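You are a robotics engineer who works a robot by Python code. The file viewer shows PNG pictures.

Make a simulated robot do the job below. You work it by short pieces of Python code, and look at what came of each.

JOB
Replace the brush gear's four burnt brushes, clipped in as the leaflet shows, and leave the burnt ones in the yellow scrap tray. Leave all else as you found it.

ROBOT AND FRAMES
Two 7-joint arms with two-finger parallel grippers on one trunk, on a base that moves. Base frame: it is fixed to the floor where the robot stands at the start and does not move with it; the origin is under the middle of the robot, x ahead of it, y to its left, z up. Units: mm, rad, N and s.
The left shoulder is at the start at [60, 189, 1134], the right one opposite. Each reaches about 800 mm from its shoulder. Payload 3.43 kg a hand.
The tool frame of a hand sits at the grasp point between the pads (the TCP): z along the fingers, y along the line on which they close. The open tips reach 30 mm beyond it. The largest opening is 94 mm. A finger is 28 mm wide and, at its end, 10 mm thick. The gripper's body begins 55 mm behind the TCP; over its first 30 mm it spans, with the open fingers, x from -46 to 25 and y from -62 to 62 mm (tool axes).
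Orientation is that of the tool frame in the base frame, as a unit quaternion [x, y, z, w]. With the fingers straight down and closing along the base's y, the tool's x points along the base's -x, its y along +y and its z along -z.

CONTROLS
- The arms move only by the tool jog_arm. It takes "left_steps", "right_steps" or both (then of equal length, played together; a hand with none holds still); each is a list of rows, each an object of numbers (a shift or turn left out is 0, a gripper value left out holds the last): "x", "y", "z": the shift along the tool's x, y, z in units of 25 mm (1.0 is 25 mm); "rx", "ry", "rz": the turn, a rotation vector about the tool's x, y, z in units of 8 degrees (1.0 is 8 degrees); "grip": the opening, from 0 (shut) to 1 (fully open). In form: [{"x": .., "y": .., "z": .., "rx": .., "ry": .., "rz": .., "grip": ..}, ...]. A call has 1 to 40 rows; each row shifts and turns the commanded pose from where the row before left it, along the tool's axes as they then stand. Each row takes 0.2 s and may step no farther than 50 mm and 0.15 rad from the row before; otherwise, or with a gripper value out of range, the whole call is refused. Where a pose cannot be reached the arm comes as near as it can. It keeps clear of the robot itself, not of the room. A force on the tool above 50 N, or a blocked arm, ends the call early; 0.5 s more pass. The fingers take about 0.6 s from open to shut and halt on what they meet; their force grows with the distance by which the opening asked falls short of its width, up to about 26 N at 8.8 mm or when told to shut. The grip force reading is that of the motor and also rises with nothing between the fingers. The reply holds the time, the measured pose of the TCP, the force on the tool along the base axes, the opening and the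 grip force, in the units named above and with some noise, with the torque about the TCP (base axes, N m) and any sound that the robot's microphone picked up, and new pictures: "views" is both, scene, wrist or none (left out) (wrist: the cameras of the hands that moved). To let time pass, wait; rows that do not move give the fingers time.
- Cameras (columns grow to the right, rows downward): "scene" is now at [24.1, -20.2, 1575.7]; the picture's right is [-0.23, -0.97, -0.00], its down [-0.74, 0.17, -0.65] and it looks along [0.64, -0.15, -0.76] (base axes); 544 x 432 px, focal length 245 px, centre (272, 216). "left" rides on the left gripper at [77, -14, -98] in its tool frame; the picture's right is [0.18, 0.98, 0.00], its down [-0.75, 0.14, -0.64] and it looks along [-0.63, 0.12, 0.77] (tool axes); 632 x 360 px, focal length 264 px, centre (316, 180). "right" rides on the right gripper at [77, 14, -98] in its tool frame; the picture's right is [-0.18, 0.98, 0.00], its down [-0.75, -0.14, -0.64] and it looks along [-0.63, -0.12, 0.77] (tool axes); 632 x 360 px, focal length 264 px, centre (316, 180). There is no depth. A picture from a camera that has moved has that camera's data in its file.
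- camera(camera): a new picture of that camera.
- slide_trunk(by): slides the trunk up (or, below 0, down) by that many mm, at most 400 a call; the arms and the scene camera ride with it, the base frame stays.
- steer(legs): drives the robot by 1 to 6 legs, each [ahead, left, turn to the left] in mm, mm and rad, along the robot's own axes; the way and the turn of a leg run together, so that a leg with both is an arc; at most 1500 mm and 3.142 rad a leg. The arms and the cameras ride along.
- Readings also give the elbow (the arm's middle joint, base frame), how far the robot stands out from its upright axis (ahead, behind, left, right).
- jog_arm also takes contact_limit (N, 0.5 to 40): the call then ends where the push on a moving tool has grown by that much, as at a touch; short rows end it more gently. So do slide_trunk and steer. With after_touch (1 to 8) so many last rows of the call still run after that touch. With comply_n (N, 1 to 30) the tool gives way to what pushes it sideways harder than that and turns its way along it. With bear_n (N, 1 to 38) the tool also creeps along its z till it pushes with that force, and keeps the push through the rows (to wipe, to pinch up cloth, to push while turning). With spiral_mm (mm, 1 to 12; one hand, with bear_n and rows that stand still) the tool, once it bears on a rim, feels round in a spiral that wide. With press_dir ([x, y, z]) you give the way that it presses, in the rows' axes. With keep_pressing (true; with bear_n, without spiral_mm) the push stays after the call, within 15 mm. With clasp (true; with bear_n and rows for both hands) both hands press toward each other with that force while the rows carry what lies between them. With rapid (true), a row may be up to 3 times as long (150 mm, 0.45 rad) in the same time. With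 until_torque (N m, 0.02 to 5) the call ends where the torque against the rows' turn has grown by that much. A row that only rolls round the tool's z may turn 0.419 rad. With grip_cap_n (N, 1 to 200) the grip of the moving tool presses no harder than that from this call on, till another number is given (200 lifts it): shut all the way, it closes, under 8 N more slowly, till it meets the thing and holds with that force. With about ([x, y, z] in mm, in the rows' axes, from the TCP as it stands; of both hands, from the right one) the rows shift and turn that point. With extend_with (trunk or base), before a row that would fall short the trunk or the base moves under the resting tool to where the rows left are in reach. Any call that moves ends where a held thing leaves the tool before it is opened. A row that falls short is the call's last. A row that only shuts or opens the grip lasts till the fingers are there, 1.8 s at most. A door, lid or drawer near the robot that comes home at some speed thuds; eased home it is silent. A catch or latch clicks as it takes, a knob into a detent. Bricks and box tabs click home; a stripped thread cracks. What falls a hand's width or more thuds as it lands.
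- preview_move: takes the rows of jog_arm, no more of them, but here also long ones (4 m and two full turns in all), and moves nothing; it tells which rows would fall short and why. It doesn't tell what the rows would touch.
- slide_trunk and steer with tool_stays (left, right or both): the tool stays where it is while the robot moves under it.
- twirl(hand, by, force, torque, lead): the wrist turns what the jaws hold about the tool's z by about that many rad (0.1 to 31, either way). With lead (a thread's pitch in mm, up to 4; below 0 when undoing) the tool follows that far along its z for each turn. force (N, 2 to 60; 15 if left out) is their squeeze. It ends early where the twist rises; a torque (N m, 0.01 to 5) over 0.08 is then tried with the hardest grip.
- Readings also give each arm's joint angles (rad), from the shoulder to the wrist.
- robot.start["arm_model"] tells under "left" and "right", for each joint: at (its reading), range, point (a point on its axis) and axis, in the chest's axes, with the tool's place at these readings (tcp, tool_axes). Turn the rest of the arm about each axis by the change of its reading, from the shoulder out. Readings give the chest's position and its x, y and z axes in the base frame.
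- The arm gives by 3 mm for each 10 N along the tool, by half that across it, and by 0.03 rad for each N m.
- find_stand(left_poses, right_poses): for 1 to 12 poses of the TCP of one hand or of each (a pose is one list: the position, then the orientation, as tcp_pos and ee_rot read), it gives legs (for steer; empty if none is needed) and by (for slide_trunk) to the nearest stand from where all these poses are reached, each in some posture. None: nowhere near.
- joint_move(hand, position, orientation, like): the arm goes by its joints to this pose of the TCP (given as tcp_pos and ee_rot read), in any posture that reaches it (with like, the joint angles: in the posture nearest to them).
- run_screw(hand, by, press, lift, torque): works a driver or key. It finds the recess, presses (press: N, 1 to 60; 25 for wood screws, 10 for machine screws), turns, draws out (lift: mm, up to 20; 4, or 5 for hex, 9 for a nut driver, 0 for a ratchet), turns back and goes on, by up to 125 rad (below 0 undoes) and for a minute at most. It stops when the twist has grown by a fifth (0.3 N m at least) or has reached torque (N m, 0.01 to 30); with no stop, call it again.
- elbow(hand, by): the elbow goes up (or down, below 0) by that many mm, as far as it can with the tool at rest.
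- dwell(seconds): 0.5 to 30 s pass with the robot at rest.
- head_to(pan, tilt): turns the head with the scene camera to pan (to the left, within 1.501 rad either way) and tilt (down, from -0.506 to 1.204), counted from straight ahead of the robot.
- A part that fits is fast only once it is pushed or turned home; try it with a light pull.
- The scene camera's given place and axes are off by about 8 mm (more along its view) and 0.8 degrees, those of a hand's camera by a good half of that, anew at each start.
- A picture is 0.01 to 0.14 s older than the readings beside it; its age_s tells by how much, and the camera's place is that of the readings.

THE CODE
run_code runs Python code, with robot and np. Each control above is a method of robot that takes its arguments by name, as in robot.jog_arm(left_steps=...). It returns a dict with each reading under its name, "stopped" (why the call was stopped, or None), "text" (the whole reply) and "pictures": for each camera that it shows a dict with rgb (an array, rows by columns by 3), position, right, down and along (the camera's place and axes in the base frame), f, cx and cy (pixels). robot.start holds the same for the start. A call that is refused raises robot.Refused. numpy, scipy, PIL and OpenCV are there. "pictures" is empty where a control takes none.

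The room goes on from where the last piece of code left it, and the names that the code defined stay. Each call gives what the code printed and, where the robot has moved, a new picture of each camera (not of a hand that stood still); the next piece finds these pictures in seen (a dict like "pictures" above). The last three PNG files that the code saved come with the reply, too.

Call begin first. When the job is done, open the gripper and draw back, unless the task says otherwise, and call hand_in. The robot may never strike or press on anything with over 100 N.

Request:
begin()

```text
The code runs in /workdir/runs/start0.
t: 0.0
left_tcp_pos: [413.3, -6.1, 1071.6]
left_ee_rot: [0.001, 1.0, 0.0, -0.001]
left_contact_force: [0.0, -0.1, -0.9]
left_wrist_torque: [-0.01, -0.01, 0.01]
left_grip_width: 93.7
left_finger_force: 0.0
left_joint angles: [-0.503, 0.328, 0.199, 1.653, 0.0, 0.96, 0.503]
left_elbow: [203.9, 110.8, 1403.2]
right_tcp_pos: [331.8, -246.4, 1038.9]
right_ee_rot: [0.0, 1.0, 0.001, 0.0]
right_contact_force: [0.1, -0.1, 0.0]
right_wrist_torque: [-0.03, -0.01, 0.0]
right_grip_width: 93.9
right_finger_force: 0.0
right_joint angles: [0.211, -0.133, 0.527, 2.025, 0.0, 0.723, -0.211]
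right_elbow: [128.8, -205.2, 1424.7]
trunk travel left (down, up): [-706.0, 284.0]
robot x, y, heading: [-1.2, 1.6, -0.003]
stands out: [466.0, 230.0, 277.0, 309.0]
chest position: [1.0, -1.6, 1131.8]
chest axes: [[1.0, 0.0, -0.0011], [0.0, 1.0, 0.0007], [0.0011, -0.0007, 1.0]]
head pan, tilt: [-0.229, 0.859]
at 0 s; pictures: scene, right, left
```

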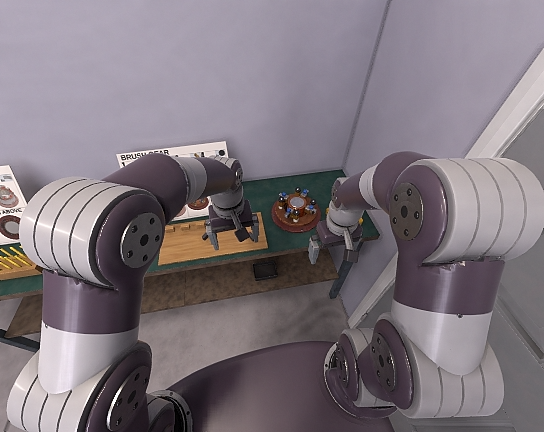

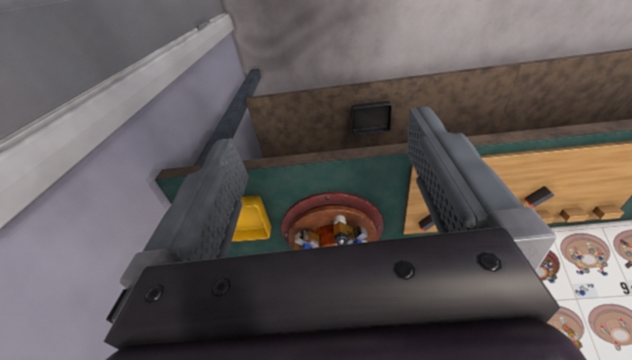

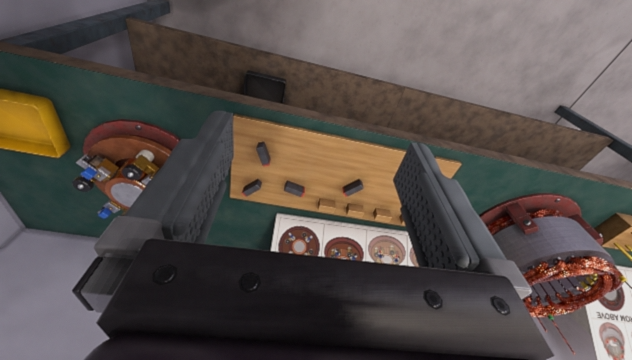

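```python
import numpy as np, cv2, json
from PIL import Image
from scipy.spatial.transform import Rotation as R
print(robot.start.keys())
for k,v in robot.start.items():
    if k not in ('pictures','text'): print(k, v)
for k,p in robot.start['pictures'].items():
    print(k, {a:b for a,b in p.items() if a!='rgb'}, p['rgb'].shape)
im=Image.fromarray(robot.start['pictures']['scene']['rgb'])
im.resize((1632,1296),Image.LANCZOS).save('s.png')
```

```text
dict_keys(['stopped', 'text', 't', 'left_tcp_pos', 'left_ee_rot', 'left_contact_force', 'left_wrist_torque', 'left_grip_width', 'left_finger_force', 'left_joint angles', 'left_elbow', 'right_tcp_pos', 'right_ee_rot', 'right_contact_force', 'right_wrist_torque', 'right_grip_width', 'right_finger_force', 'right_joint angles', 'right_elbow', 'trunk travel left (down, up)', 'robot x, y, heading', 'stands out', 'chest position', 'chest axes', 'head pan, tilt', 'pictures', 'arm_model'])
stopped None
t 0.0
left_tcp_pos [413.3, -6.1, 1071.6]
left_ee_rot [0.001, 1.0, 0.0, -0.001]
left_contact_force [0.0, -0.1, -0.9]
left_wrist_torque [-0.01, -0.01, 0.01]
left_grip_width 93.7
left_finger_force 0.0
left_joint angles [-0.503, 0.328, 0.199, 1.653, 0.0, 0.96, 0.503]
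left_elbow [203.9, 110.8, 1403.2]
right_tcp_pos [331.8, -246.4, 1038.9]
right_ee_rot [0.0, 1.0, 0.001, 0.0]
right_contact_force [0.1, -0.1, 0.0]
right_wrist_torque [-0.03, -0.01, 0.0]
right_grip_width 93.9
right_finger_force 0.0
right_joint angles [0.211, -0.133, 0.527, 2.025, 0.0, 0.723, -0.211]
right_elbow [128.8, -205.2, 1424.7]
trunk travel left (down, up) [-706.0, 284.0]
robot x, y, heading [-1.2, 1.6, -0.003]
stands out [466.0, 230.0, 277.0, 309.0]
chest position [1.0, -1.6, 1131.8]
chest axes [[1.0, 0.0, -0.0011], [0.0, 1.0, 0.0007], [0.0011, -0.0007, 1.0]]
head pan, tilt [-0.229, 0.859]
arm_model {'left': {'at': [-0.50283, 0.32865, 0.19932, 1.65352, 0.0, 0.96011, 0.50283], 'range': [[-2.25147, 2.25147], [-0.31416, 2.70526], [-0.45379, 1.65806], [0.03491, 2.56563], [-2.86234, 2.86234], [-2.00713, 0.95993], [-3.00197, 3.00197]], 'point': [[58.9, 189.5, -99.7], [58.8, 189.6, 0.3], [103.5, 165.0, 150.7], [199.7, 112.0, 270.5], [279.3, 68.3, 249.3], [411.5, -4.4, 144.1], [411.5, -4.5, 74.1]], 'axis': [[-0.0011, 0.0007, 1.0], [0.482, 0.8762, -0.0001], [0.482, 0.8762, -0.0001], [0.482, 0.8762, -0.0001], [-0.7184, 0.3952, 0.5725], [0.482, 0.8762, 0.0], [-0.0011, 0.0006, 1.0]], 'slides': [False, False, False, False, False, False, False], 'tcp': [411.7, -4.5, -60.9], 'tool_axes': [[-1.0, 0.0001, -0.0011], [0.0001, 1.0, -0.0006], [0.0011, -0.0006, -1.0]]}, 'right': {'at': [0.21066, -0.13299, 0.52726, 2.02406, -0.00017, 0.72326, -0.21066], 'range': [[-2.25147, 2.25147], [-0.31416, 2.70526], [-0.45379, 1.65806], [0.03491, 2.56563], [-2.86234, 2.86234], [-2.00713, 0.95993], [-3.00197, 3.00197]], 'point': [[58.9, -188.2, -99.4], [58.8, -188.1, 0.6], [38.0, -183.6, 157.9], [128.8, -203.0, 291.3], [210.3, -220.4, 249.5], [329.5, -246.0, 111.7], [329.6, -246.0, 41.7]], 'axis': [[0.0011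, -0.0007, -1.0], [0.2092, 0.9779, -0.0004], [0.2092, 0.9779, -0.0004], [0.2092, 0.9779, -0.0004], [0.648, -0.1389, -0.7489], [0.209, 0.9779, -0.0005], [0.001, -0.0007, -1.0]], 'slides': [False, False, False, False, False, False, False], 'tcp': [329.7, -246.1, -93.3], 'tool_axes': [[-1.0, 0.0, -0.001], [0.0, 1.0, -0.0007], [0.001, -0.0007, -1.0]]}}
scene {'position': array([  24.1,  -20.2, 1575.7]), 'right': array([-2.265e-01, -9.740e-01, -4.000e-04]), 'down': array([-0.7381,  0.1719, -0.6525]), 'along': array([ 0.6356, -0.1475, -0.7578]), 'f': 245.2, 'cx': 272.0, 'cy': 216.0, 'age_s': 0.038} (432, 544, 3)
right {'position': array([ 255.2, -233.5, 1137.5]), 'right': array([1.830e-01, 9.831e-01, 5.000e-04]), 'down': array([ 0.7544, -0.1408,  0.6412]), 'along': array([ 0.6304, -0.1169, -0.7674]), 'f': 264.2, 'cx': 316.0, 'cy': 180.0, 'age_s': 0.019} (360, 632, 3)
left {'position': array([ 336.5,  -20.5, 1170. ]), 'right': array([-0.1843,  0.9828,  0.0014]), 'down': array([0.7536, 0.1405, 0.6422]), 'along': array([ 0.631 ,  0.1194, -0.7665]), 'f': 264.2, 'cx': 316.0, 'cy': 180.0, 'age_s': 0.022} (360, 632, 3)
at 0 s; pictures: s.png
```

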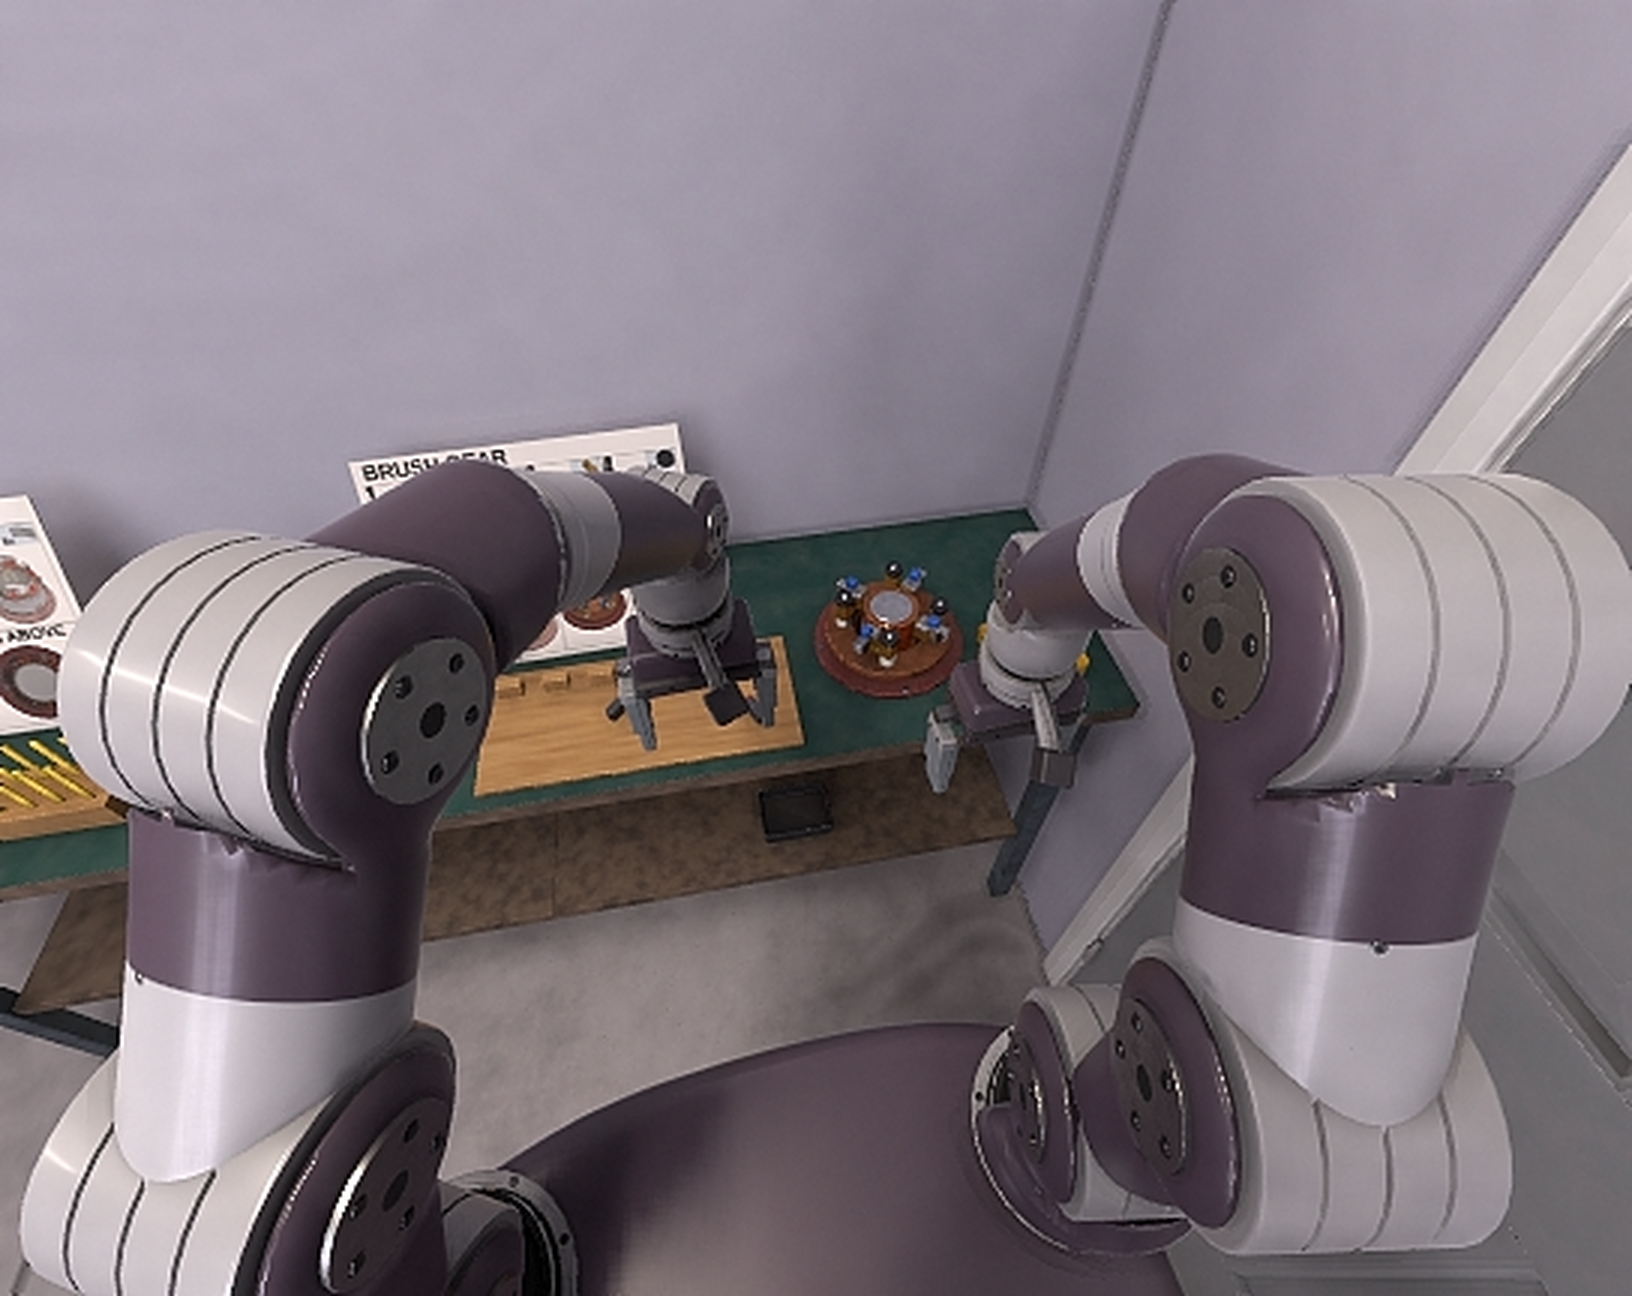

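```python
import time
np.set_printoptions(precision=3,suppress=True,linewidth=150)
def ray(p,u,v):
    d=np.array(p['along'])+np.array(p['right'])*(u-p['cx'])/p['f']+np.array(p['down'])*(v-p['cy'])/p['f']
    return np.array(p['position'],float),d/np.linalg.norm(d)
def tri(obs):
    A=np.zeros((3,3));b=np.zeros(3);rs=[]
    for p,u,v in obs:
        o,d=ray(p,u,v);M=np.eye(3)-np.outer(d,d);A+=M;b+=M@o;rs.append((o,M))
    x=np.linalg.solve(A,b)
    return x,np.array([np.linalg.norm(M@(x-o)) for o,M in rs])
def onz(p,u,v,z):
    o,d=ray(p,u,v);return o+d*(z-o[2])/d[2]
def proj(p,X):
    d=np.array(X,float)-p['position'];z=d@p['along']
    return np.stack([p['cx']+p['f']*(d@p['right'])/z,p['cy']+p['f']*(d@p['down'])/z],-1)
P0=robot.start['pictures']
S,L,Rr=P0['scene'],P0['left'],P0['right']
print('comm',tri([(S,297,202),(L,126,193)]))
print('board near right',tri([(S,267.5,248),(L,233,117),(Rr,412,167)]))
print('board near left',tri([(S,158,264.5),(L,461,162)]))
print('board far right',tri([(S,260,212),(L,230,197),(Rr,404,234)]))
print('table corner',tri([(S,379.5,236.5),(Rr,157,178)]))
def big(p,name,box=None,s=3,rot=False):
    im=Image.fromarray(p['rgb'])
    if box: im=im.crop(box)
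    im=im.resize((int(im.width*s),int(im.height*s)),Image.LANCZOS)
    if rot: im=im.rotate(180)
    im.save(name)
big(L,'l.png',s=2.5,rot=True);big(Rr,'r.png',s=2.5,rot=True)
```

```text
comm (array([ 697.274, -283.249,  836.649]), array([1.369, 1.369]))
board near right (array([ 554.216, -120.318,  768.569]), array([8.77 , 4.9  , 4.411]))
board near left (array([556.945, 282.472, 788.967]), array([4.198, 4.198]))
board far right (array([ 738.419, -128.507,  771.936]), array([4.923, 4.298, 1.828]))
table corner (array([ 511.23 , -590.622,  747.708]), array([3.272, 3.272]))
at 0 s; pictures: l.png, r.png
```

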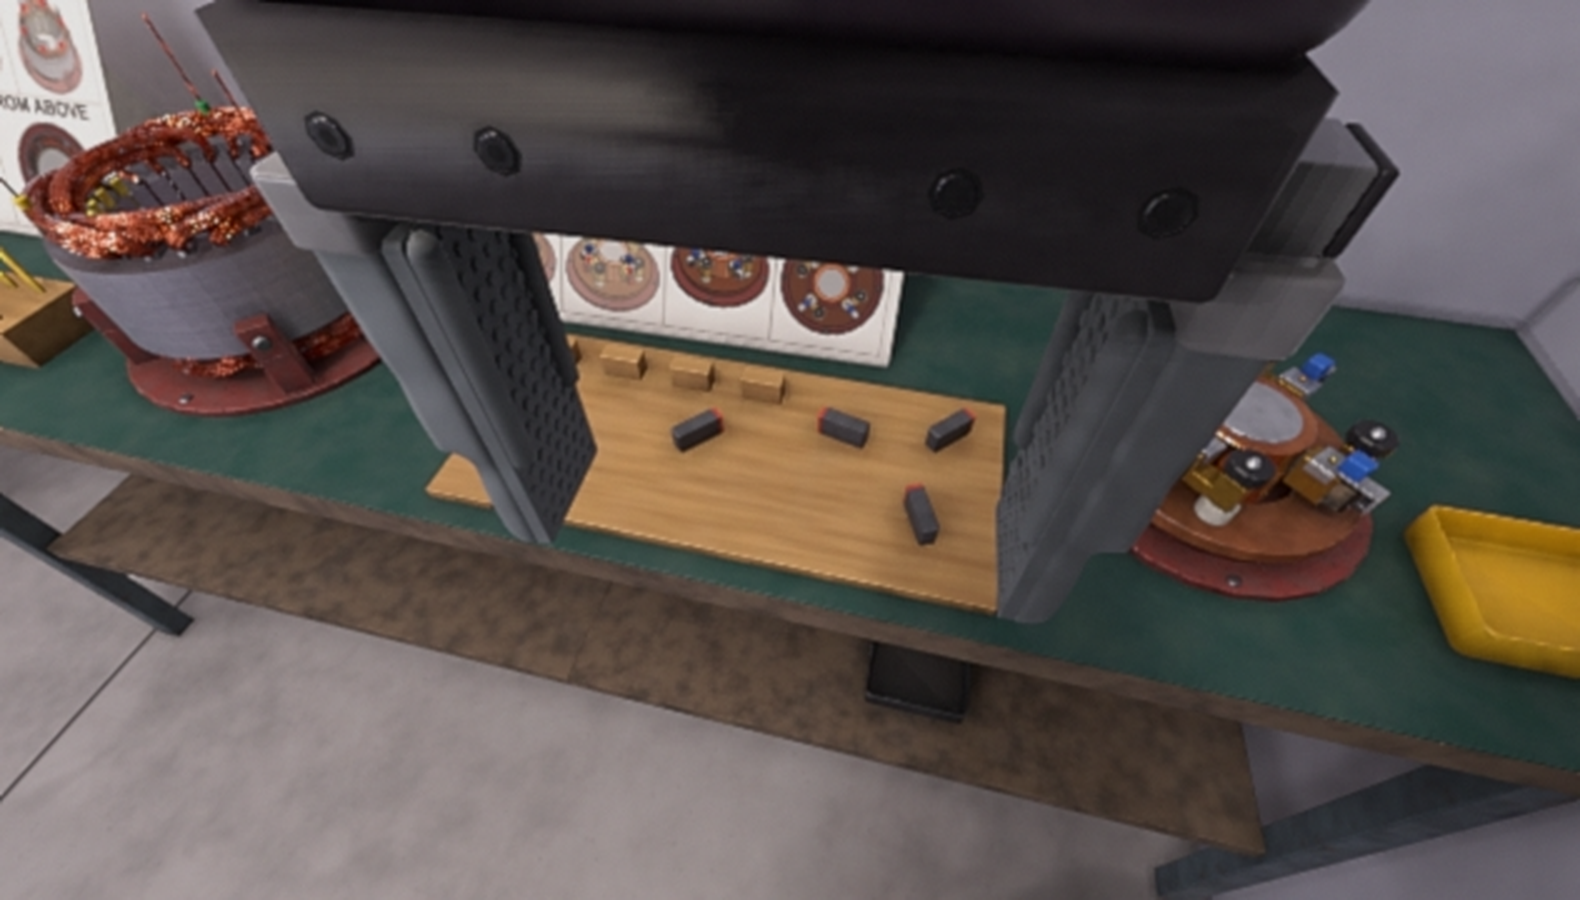

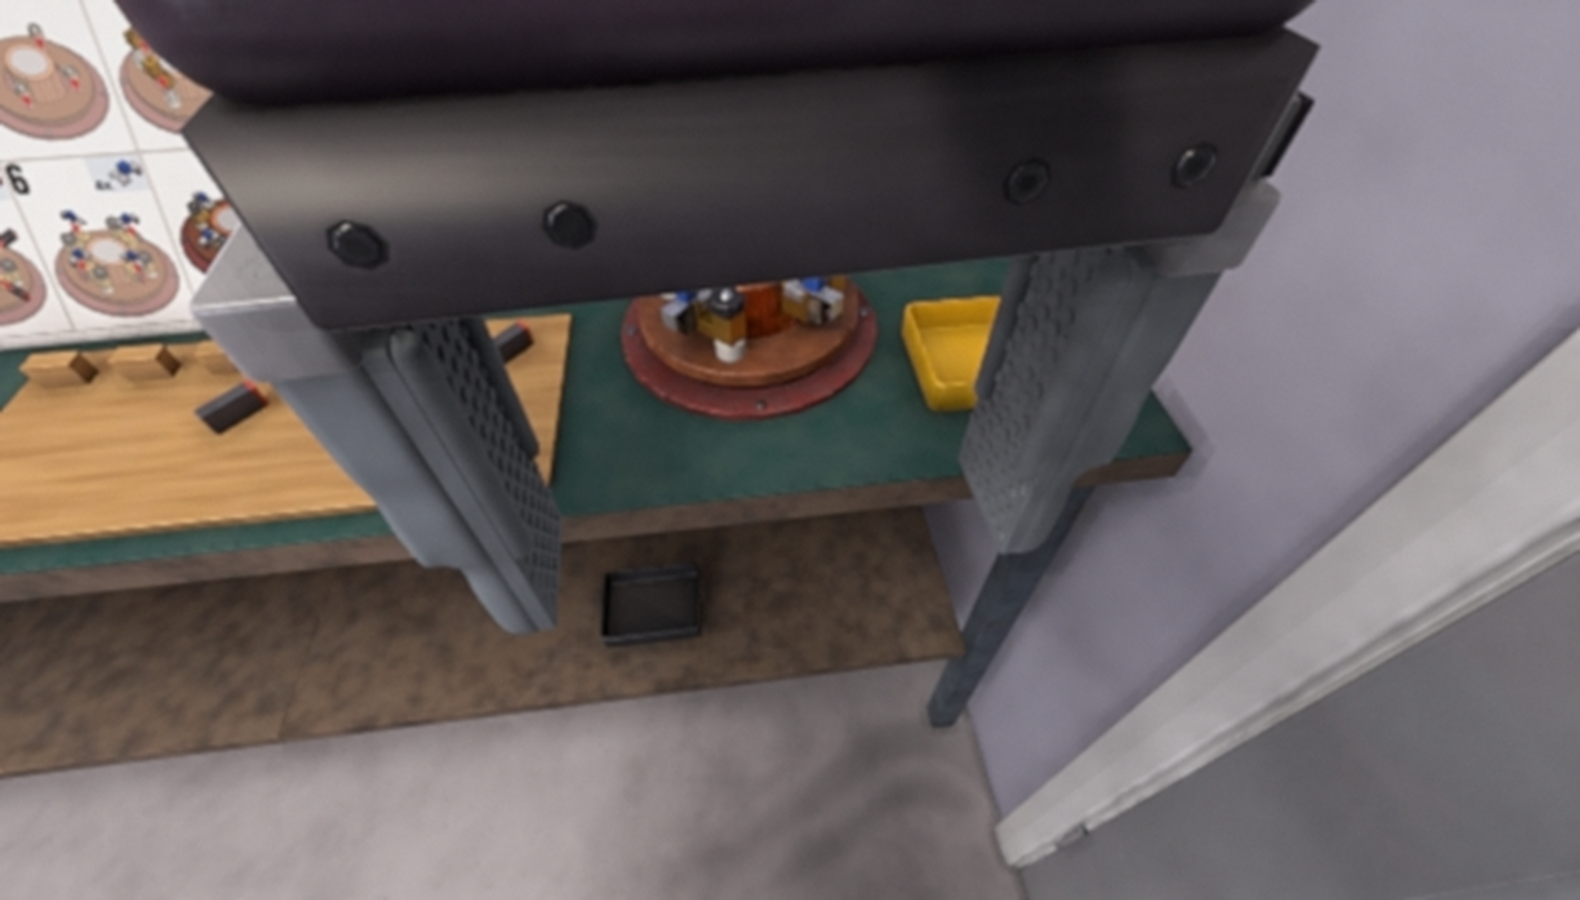

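```python
ST=dict(robot.start)
def upd(r):
    for k,v in r.items():
        if k not in('pictures',): ST[k]=v
    return r
def pose(h):
    return np.array(ST[h+'_tcp_pos'],float),R.from_quat(ST[h+'_ee_rot'])
def mkrows(p0,R0,p1,R1,step=40,rstep=0.13,grip=None,nmin=1):
    rv=(R0.inv()*R1).as_rotvec()
    n=max(nmin,int(np.ceil(np.linalg.norm(p1-p0)/step)),int(np.ceil(np.linalg.norm(rv)/rstep)))
    rows=[];Rc=R0
    for i in range(n):
        d=Rc.inv().apply((p1-p0)/n)/25;r=rv/n/np.radians(8)
        row=dict(x=float(d[0]),y=float(d[1]),z=float(d[2]),rx=float(r[0]),ry=float(r[1]),rz=float(r[2]))
        if grip is not None: row['grip']=float(grip)
        rows.append(row);Rc=Rc*R.from_rotvec(rv/n)
    return rows
def rep(h,r=None):
    p,Q=pose(h)
    print(h,'t',ST['t'],'p',p,'z',Q.as_matrix()[:,2],'x',Q.as_matrix()[:,0],'F',ST[h+'_contact_force'],'w',ST[h+'_grip_width'],'gf',ST[h+'_finger_force'],'stop',ST['stopped'])
def prev(h,p1,R1):
    p0,R0=pose(h)
    rows=mkrows(p0,R0,np.array(p1,float),R1)
    r=robot.preview_move(**{h+'_steps':rows});return r['text']
def goto(h,p1,R1=None,step=40,rstep=0.13,grip=None,verbose=True,**kw):
    p0,R0=pose(h)
    if R1 is None:R1=R0
    rows=mkrows(p0,R0,np.array(p1,float),R1,step,rstep,grip)
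    while rows:
        r=upd(robot.jog_arm(**{h+'_steps':rows[:40]},**kw));rows=rows[40:]
        if r['stopped']:break
    if verbose:
        rep(h)
        e=np.linalg.norm(pose(h)[0]-p1)
        if e>3 or r['stopped']: print('  ERR',e,r['text'][:600])
    return r
def ori(yaw=0,pitch=0,roll=0):
    # yaw 0: fingers down, camera on robot side; pitch>0 tilts fingertips toward +heading (away from camera)
    return R.from_euler('z',yaw,degrees=True)*R.from_euler('y',-pitch,degrees=True)*R.from_euler('x',roll,degrees=True)*R.from_quat([0,1,0,0])
def cam(h):
    r=robot.camera(camera=h);return r['pictures'][h]
print(ori(0,30).as_matrix())
print('leaflet BR',onz(L,277,214,765), onz(S,209,216,765))
for z in (950,1000,1050): print(z,onz(S,226,141,z),onz(S,116,154,z))
print('wall corner',onz(S,343,169,765),onz(L,632-1520/2.5,360-327/2.5,765))
print('tray',onz(L,632-1435/2.5,360-507/2.5,790),onz(Rr,632-905/2.5,360-303/2.5,790))
print(prev('left',[560,100,1000],ori(0,20)))
```

```text
[[-0.866  0.     0.5  ]
 [ 0.     1.     0.   ]
 [-0.5    0.    -0.866]]
leaflet BR [783.61  -24.997 765.   ] [766.428  89.741 765.   ]
950 [1037.358  -39.656  950.   ] [1044.483  432.486  950.   ]
1000 [ 956.388  -38.101 1000.   ] [ 962.944  396.312 1000.   ]
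1050 [ 875.418  -36.546 1050.   ] [ 881.404  360.137 1050.   ]
wall corner [ 935.553 -612.657  765.   ] [ 945.466 -607.993  765.   ]
tray [ 680.799 -413.965  790.   ] [ 681.487 -411.151  790.   ]
every row is in reach
at 0 s; pictures: scene
```

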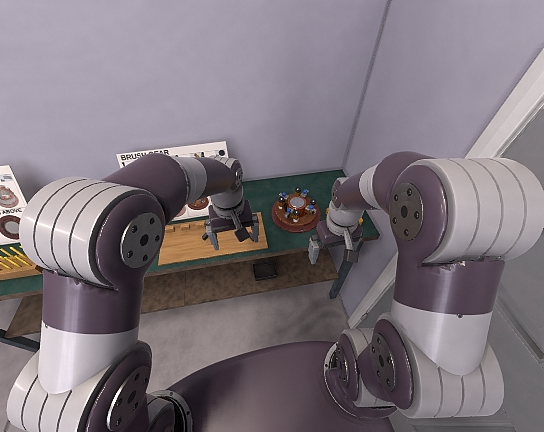

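```python
print(prev('left',[660,175,1030],ori(0,35)))
goto('left',[660,175,1030],ori(0,35))
p=cam('left');big(p,'l.png',s=2.5,rot=True)
```

```text
every row is in reach
left t 2.1 p [ 659.6  175.5 1028.7] z [ 0.569 -0.001 -0.822] x [-0.822 -0.003 -0.569] F [0.3, 0.0, -0.3] w 93.7 gf 0.0 stop None
at 2 s; pictures: scene, left, l.png
```

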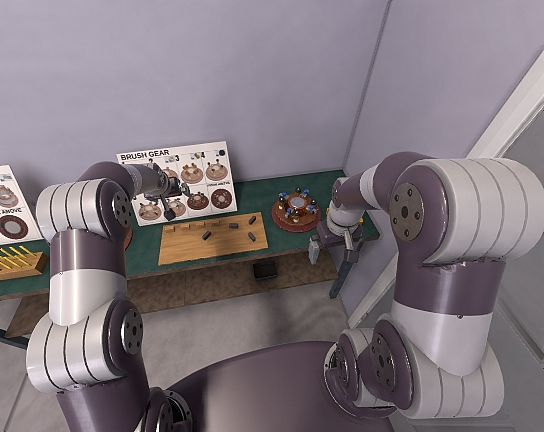

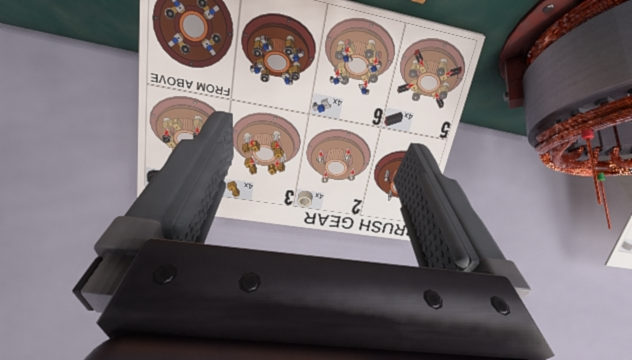

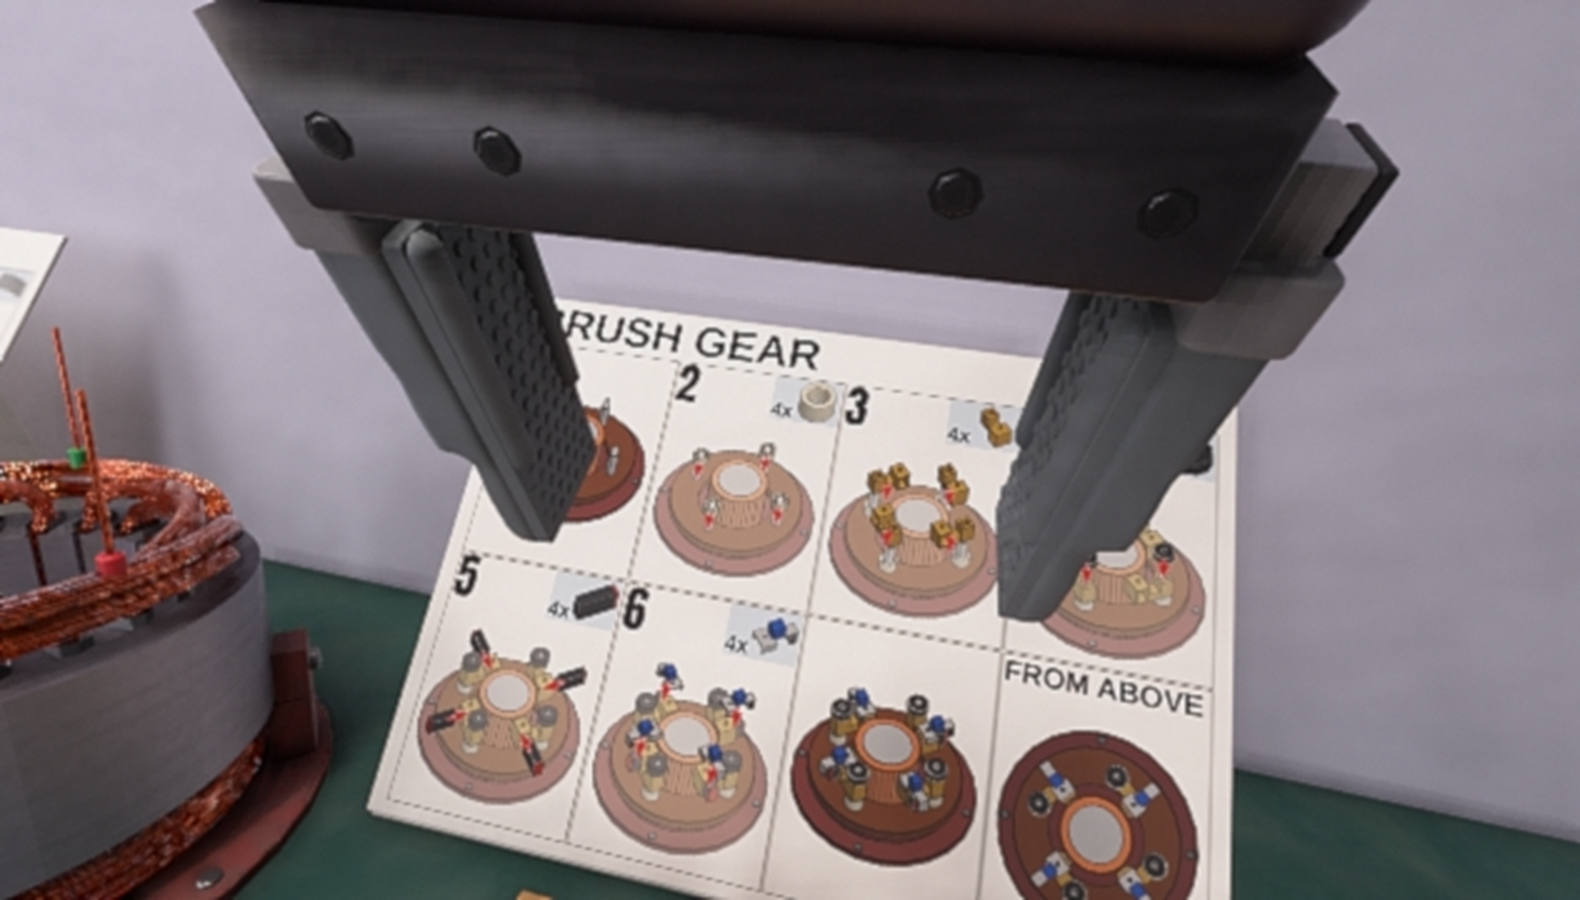

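```python
L1=p;S1=seen['scene'] if 'scene' in seen else S
def ur(u,v,s=2.5): return 632-u/s,360-v/s
print('TR',tri([(S1,226,141),(L1,*ur(1240,383))]))
print('BL',onz(L1,*ur(367,810),765))
print('BR',tri([(S1,237.5,210),(L,277,214)]))
print('wire tip', onz(L1,*ur(57,328),950))
big(S1,'s.png',box=(90,120,390,290),s=5)
```

```text
TR (array([ 920.311,  -32.238, 1027.256]), array([6.228, 6.228]))
BL [792.685 395.958 765.   ]
BR (array([714.348, -29.271, 828.313]), array([4.991, 4.991]))
wire tip [997.648 838.621 950.   ]
at 2 s; pictures: s.png
```

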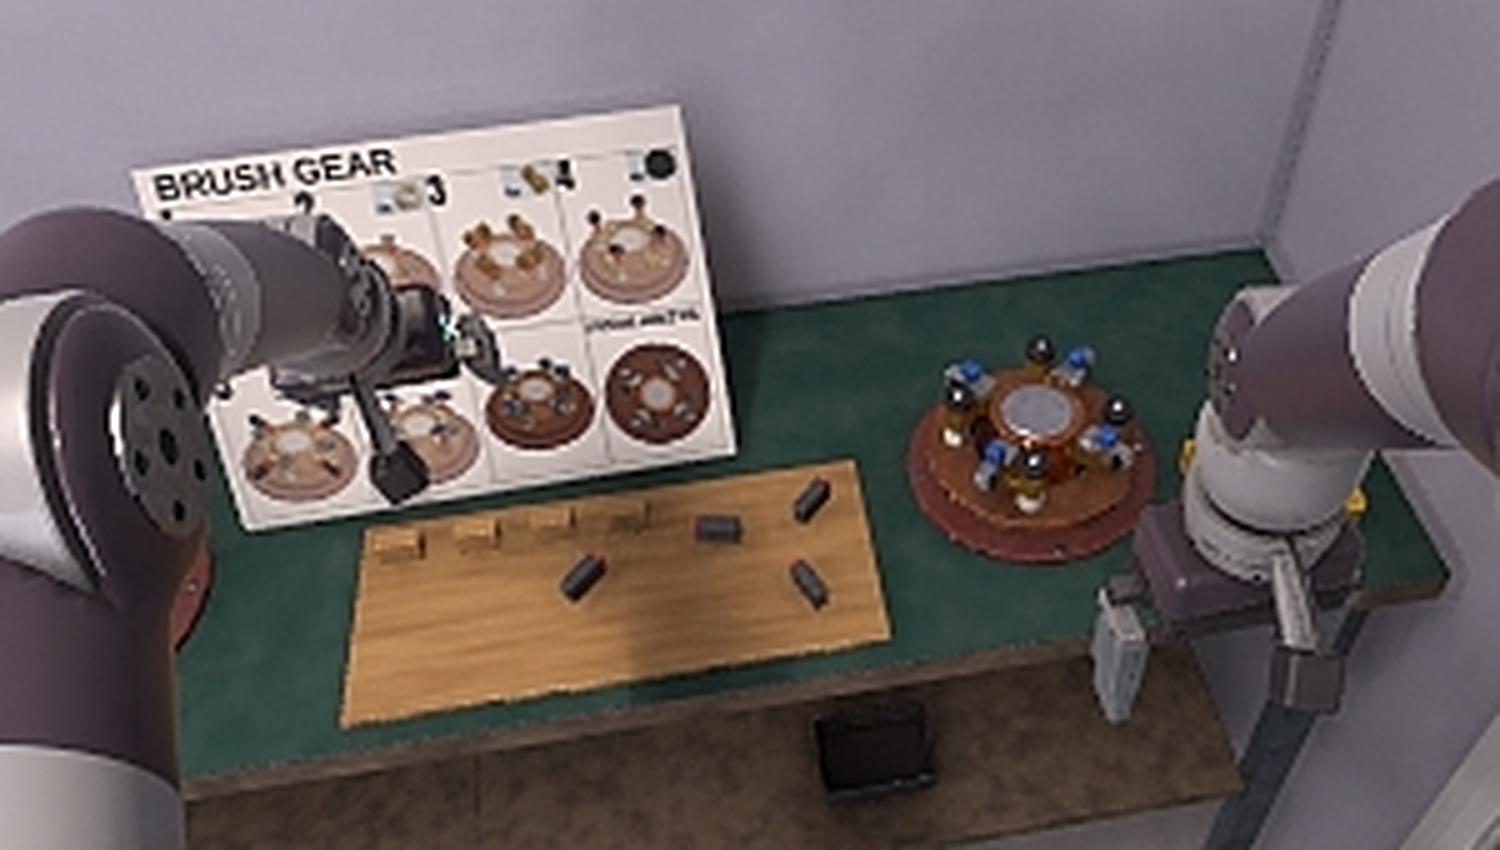

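```python
print('stator edge',onz(S1,133,232,770), onz(L1,*ur(330,740),770))
print(prev('left',[750,265,870],ori(0,25)))
goto('left',[750,265,875],ori(0,25))
p=cam('left');big(p,'l1.png',box=(130,0,500,240),s=4,rot=True)
goto('left',[750,90,875],ori(0,25))
p=cam('left');big(p,'l2.png',box=(130,0,500,240),s=4,rot=True)
```

```text
stator edge [744.648 398.624 770.   ] [826.569 448.037 770.   ]
left hand would fall short: row 6 (row 6: the arm is stretched; short by 21.0 mm and 0.017 rad; no clear posture reaches the last pose from here; it does with the base 100.0 mm ahead and 0.0 to the left; it does with the tool turned by [0.0, -0.524, 0.0] rad about the base axes; with extend_with the robot looks for a place from which the rows are in reach)
left t 3.8 p [742.5 254.9 895.7] z [ 0.449 -0.001 -0.893] x [-0.893  0.004 -0.449] F [-0.7, 0.1, -0.3] w 93.7 gf 0.1 stop None
  ERR 24.222923027578684 t: 3.8
left_tcp_pos: [742.5, 254.9, 895.7]
left_ee_rot: [0.002, 0.973, 0.0, 0.231]
left_contact_force: [-0.7, 0.1, -0.3]
left_wrist_torque: [0.0, 0.01, 0.0]
left_grip_width: 93.7
left_finger_force: 0.1
left_joint angles: [0.112, 1.581, -0.11, 0.337, 0.066, 0.867, -0.147]
left_elbow: [377.8, 227.2, 1108.7]
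left hand out of reach, approached as far as the arm can: row 5 (row 5: the arm is stretched; short by 25.0 mm and 0.017 rad)
right_tcp_pos: [332.7, -246.8, 1039.8]
right_ee_rot: [0.0, 1.0, 0.001, 0.0]
right_contact_force: [1.0, -0.7, 0.2]
right_wrist_torque: [0.02, -0.01, 0.04]
right_grip_wi
left t 4.7 p [742.2 200.7 889.8] z [ 0.44   0.002 -0.898] x [-0.898  0.    -0.44 ] F [0.5, 0.3, 0.0] w 93.7 gf 0.1 stop None
  ERR 111.95700067436603 t: 4.7
left_tcp_pos: [742.2, 200.7, 889.8]
left_ee_rot: [0.0, 0.974, 0.001, 0.226]
left_contact_force: [0.5, 0.3, 0.0]
left_wrist_torque: [0.01, -0.01, 0.02]
left_grip_width: 93.7
left_finger_force: 0.1
left_joint angles: [0.019, 1.614, -0.14, 0.333, 0.009, 0.876, -0.021]
left_elbow: [379.8, 195.9, 1104.8]
left hand out of reach, approached as far as the arm can: row 2 (row 2: the arm is stretched; short by 11.0 mm and 0.0 rad)
right_tcp_pos: [332.6, -246.6, 1039.8]
right_ee_rot: [0.0, 1.0, 0.001, 0.0]
right_contact_force: [0.1, 0.4, 0.2]
right_wrist_torque: [0.0, 0.03, 0.0]
right_grip_width:
at 5 s; pictures: scene, left, l1.png, l2.png
```

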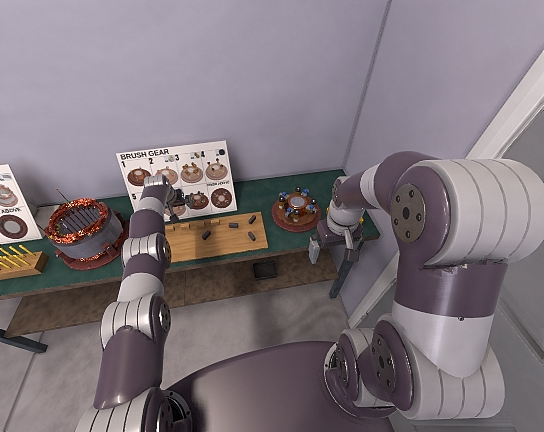

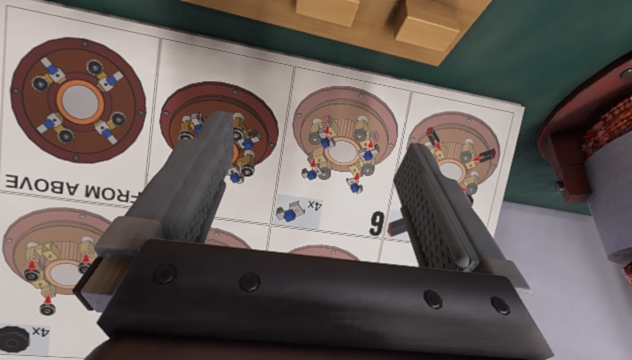

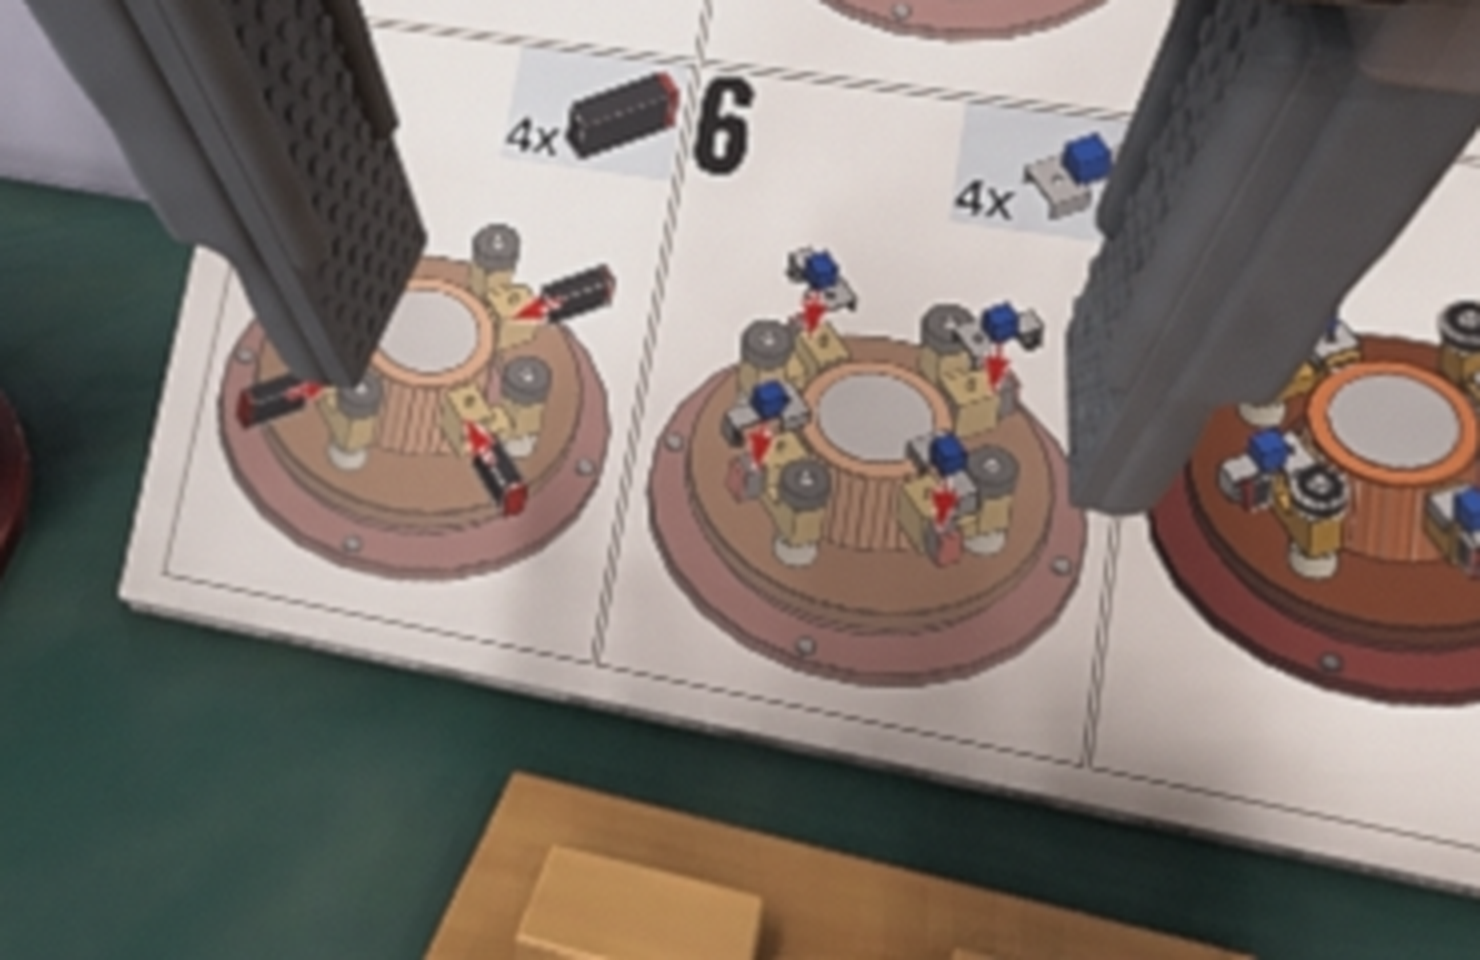

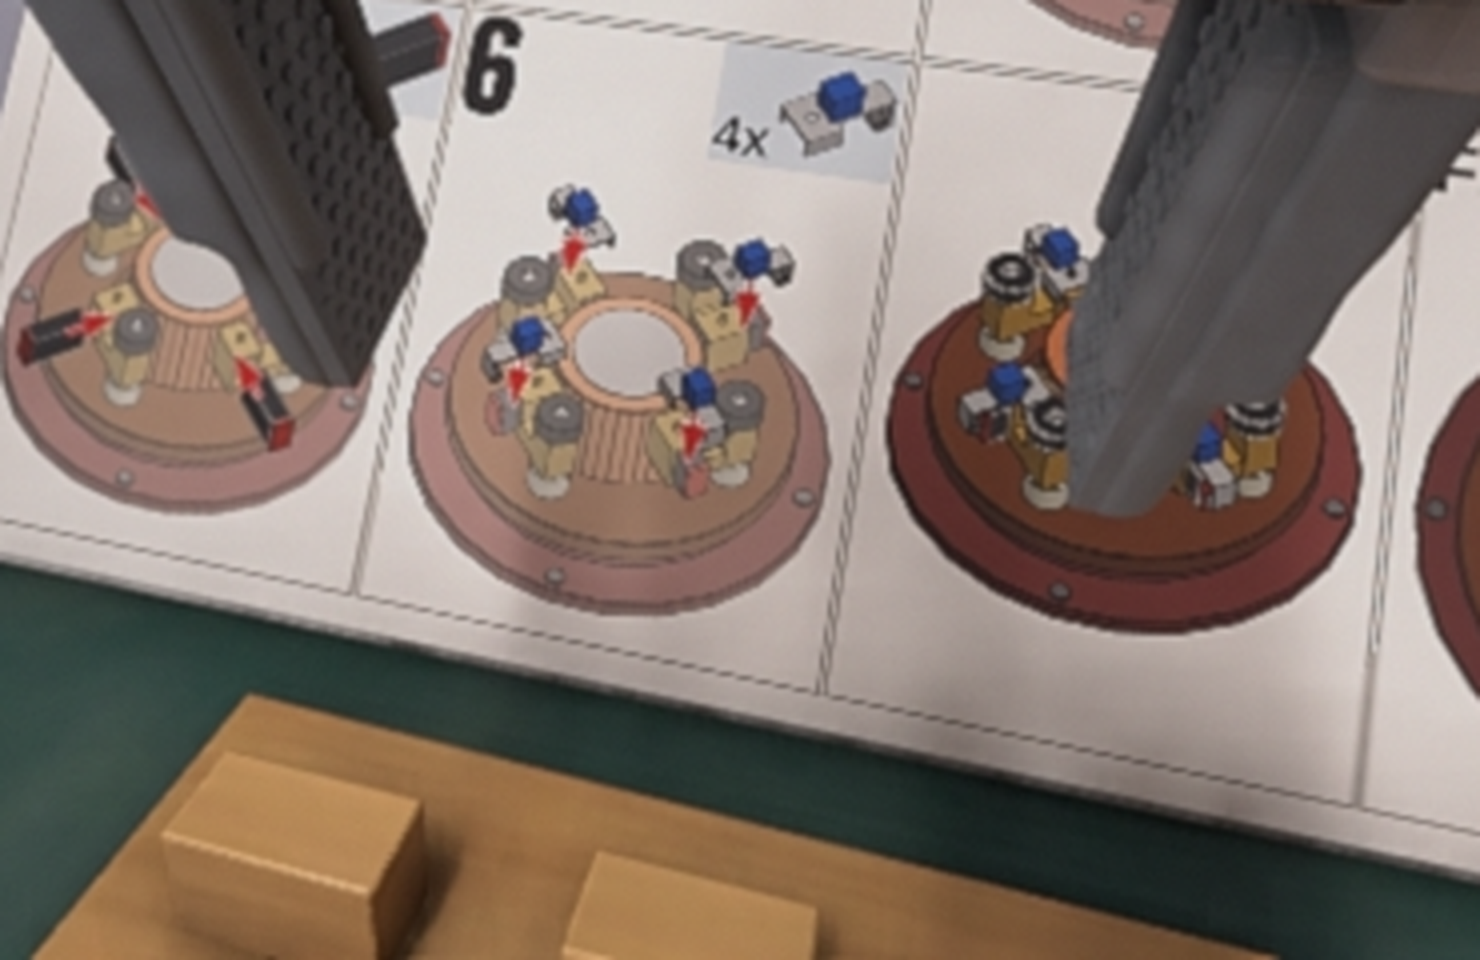

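```python
big(p,'l1.png',box=(0,20,290,200),s=5,rot=True)
LEAF=p
goto('left',[560,170,1020],ori(0,15))
goto('left',[380,170,1040],ori(0,0))
print(ST['stands out'],ST['left_joint angles'])
```

```text
left t 7.3 p [ 558.8  168.8 1022.6] z [ 0.26   0.002 -0.966] x [-0.966 -0.002 -0.26 ] F [-0.5, 0.7, 0.6] w 93.7 gf 0.0 stop None
  ERR 3.104834939252037 t: 7.3
left_tcp_pos: [558.8, 168.8, 1022.6]
left_ee_rot: [-0.001, 0.991, 0.001, 0.131]
left_contact_force: [-0.5, 0.7, 0.6]
left_wrist_torque: [0.0, -0.02, 0.01]
left_grip_width: 93.7
left_finger_force: 0.0
left_joint angles: [-0.045, 0.639, -0.01, 1.653, -0.024, 0.599, 0.066]
left_elbow: [274.0, 180.0, 1372.2]
right_tcp_pos: [332.6, -247.0, 1039.7]
right_ee_rot: [0.0, 1.0, 0.001, 0.0]
right_contact_force: [0.4, 0.3, 0.4]
right_wrist_torque: [0.0, -0.02, -0.02]
right_grip_width: 93.9
right_finger_force: 0.0
right_joint angles: [0.211, -0.154, 0.569, 2.002, 0.0, 0.724, -0.213]
right_elbow: [131
left t 9.3 p [ 379.7  167.8 1036.9] z [-0.    -0.002 -1.   ] x [-1.     0.004 -0.   ] F [1.1, 0.2, 0.4] w 93.7 gf 0.1 stop None
  ERR 3.813135192987444 t: 9.3
left_tcp_pos: [379.7, 167.8, 1036.9]
left_ee_rot: [0.002, 1.0, -0.001, 0.0]
left_contact_force: [1.1, 0.2, 0.4]
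left_wrist_torque: [-0.01, -0.03, -0.02]
left_grip_width: 93.7
left_finger_force: 0.1
left_joint angles: [-0.065, 0.241, 0.086, 2.128, 0.005, 0.684, 0.056]
left_elbow: [180.1, 181.5, 1428.1]
right_tcp_pos: [332.6, -247.0, 1039.7]
right_ee_rot: [0.0, 1.0, 0.001, 0.0]
right_contact_force: [0.8, -0.3, -0.3]
right_wrist_torque: [-0.01, 0.02, 0.02]
right_grip_width: 93.9
right_finger_force: 0.1
right_joint angles: [0.211, -0.152, 0.569, 2.0, 0.0, 0.724, -0.211]
right_elbow: [131.2,
[427.0, 230.0, 258.0, 309.0] [-0.065, 0.241, 0.086, 2.128, 0.005, 0.684, 0.056]
at 9 s; pictures: scene, left, l1.png
```

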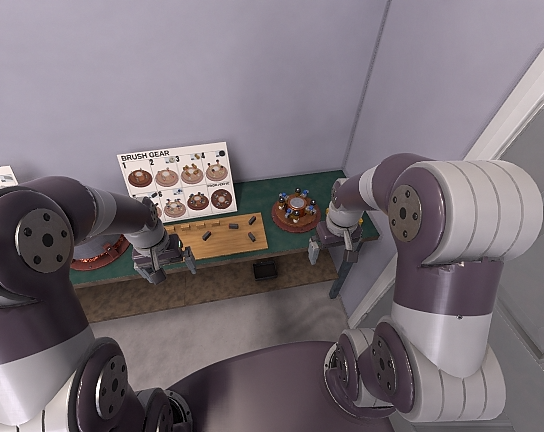

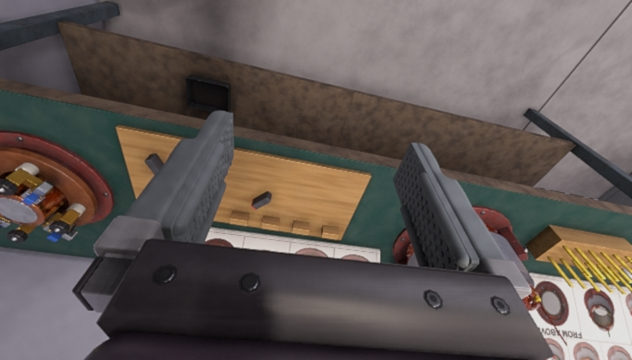

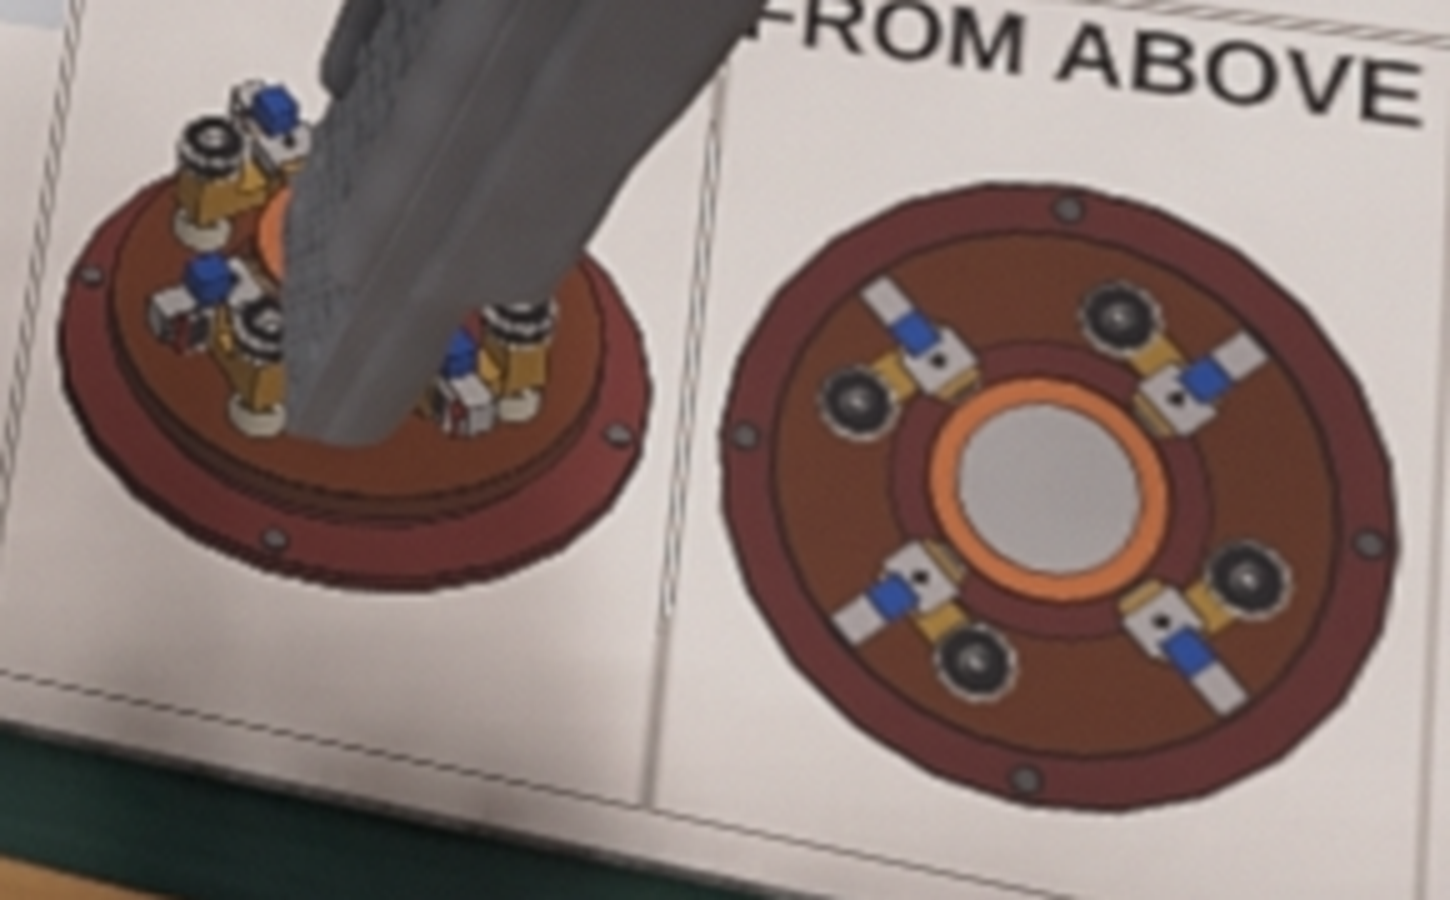

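```python
print('shelf corner',tri([(S,338,277),(Rr,247,98)]))
print('leg foot',tri([(S,332.5,297),(Rr,632-942/2.5,360-724/2.5)]))
print('table front',onz(S,300,250.5,765),onz(S,150,271,765))
r=upd(robot.steer(legs=[[170,-110,0]]))
print(r['text'])
```

```text
shelf corner (array([ 502.459, -468.348,  450.709]), array([0.525, 0.525]))
leg foot (array([ 523.409, -511.587,  129.549]), array([0.508, 0.508]))
table front [ 506.791 -243.984  765.   ] [546.715 316.717 765.   ]
t: 11.3
left_tcp_pos: [553.7, 51.2, 1036.1]
left_ee_rot: [0.006, 1.0, -0.001, 0.001]
left_contact_force: [-0.2, -1.0, 0.7]
left_wrist_torque: [0.0, 0.04, 0.01]
left_grip_width: 93.7
left_finger_force: 0.0
left_joint angles: [-0.065, 0.241, 0.086, 2.128, 0.005, 0.684, 0.056]
left_elbow: [354.2, 67.6, 1432.2]
right_tcp_pos: [503.3, -363.3, 1038.6]
right_ee_rot: [0.003, 1.0, 0.001, -0.002]
right_contact_force: [-0.5, 0.0, -0.2]
right_wrist_torque: [0.05, 0.01, -0.03]
right_grip_width: 93.9
right_finger_force: 0.0
right_joint angles: [0.211, -0.15, 0.569, 1.998, 0.0, 0.726, -0.211]
right_elbow: [300.2, -315.4, 1427.6]
trunk travel left (down, up): [-709.0, 281.0]
robot x, y, heading: [171.3, -109.9, -0.012]
stands out: [428.0, 248.0, 258.0, 310.0]
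chest position: [173.2, -114.2, 1136.1]
chest axes: [[1.0, -0.0065, -0.002], [0.0065, 1.0, 0.0007], [0.002, -0.0007, 1.0]]
head pan, tilt: [-0.229, 0.859]
at 11 s; pictures: scene, right, left
```

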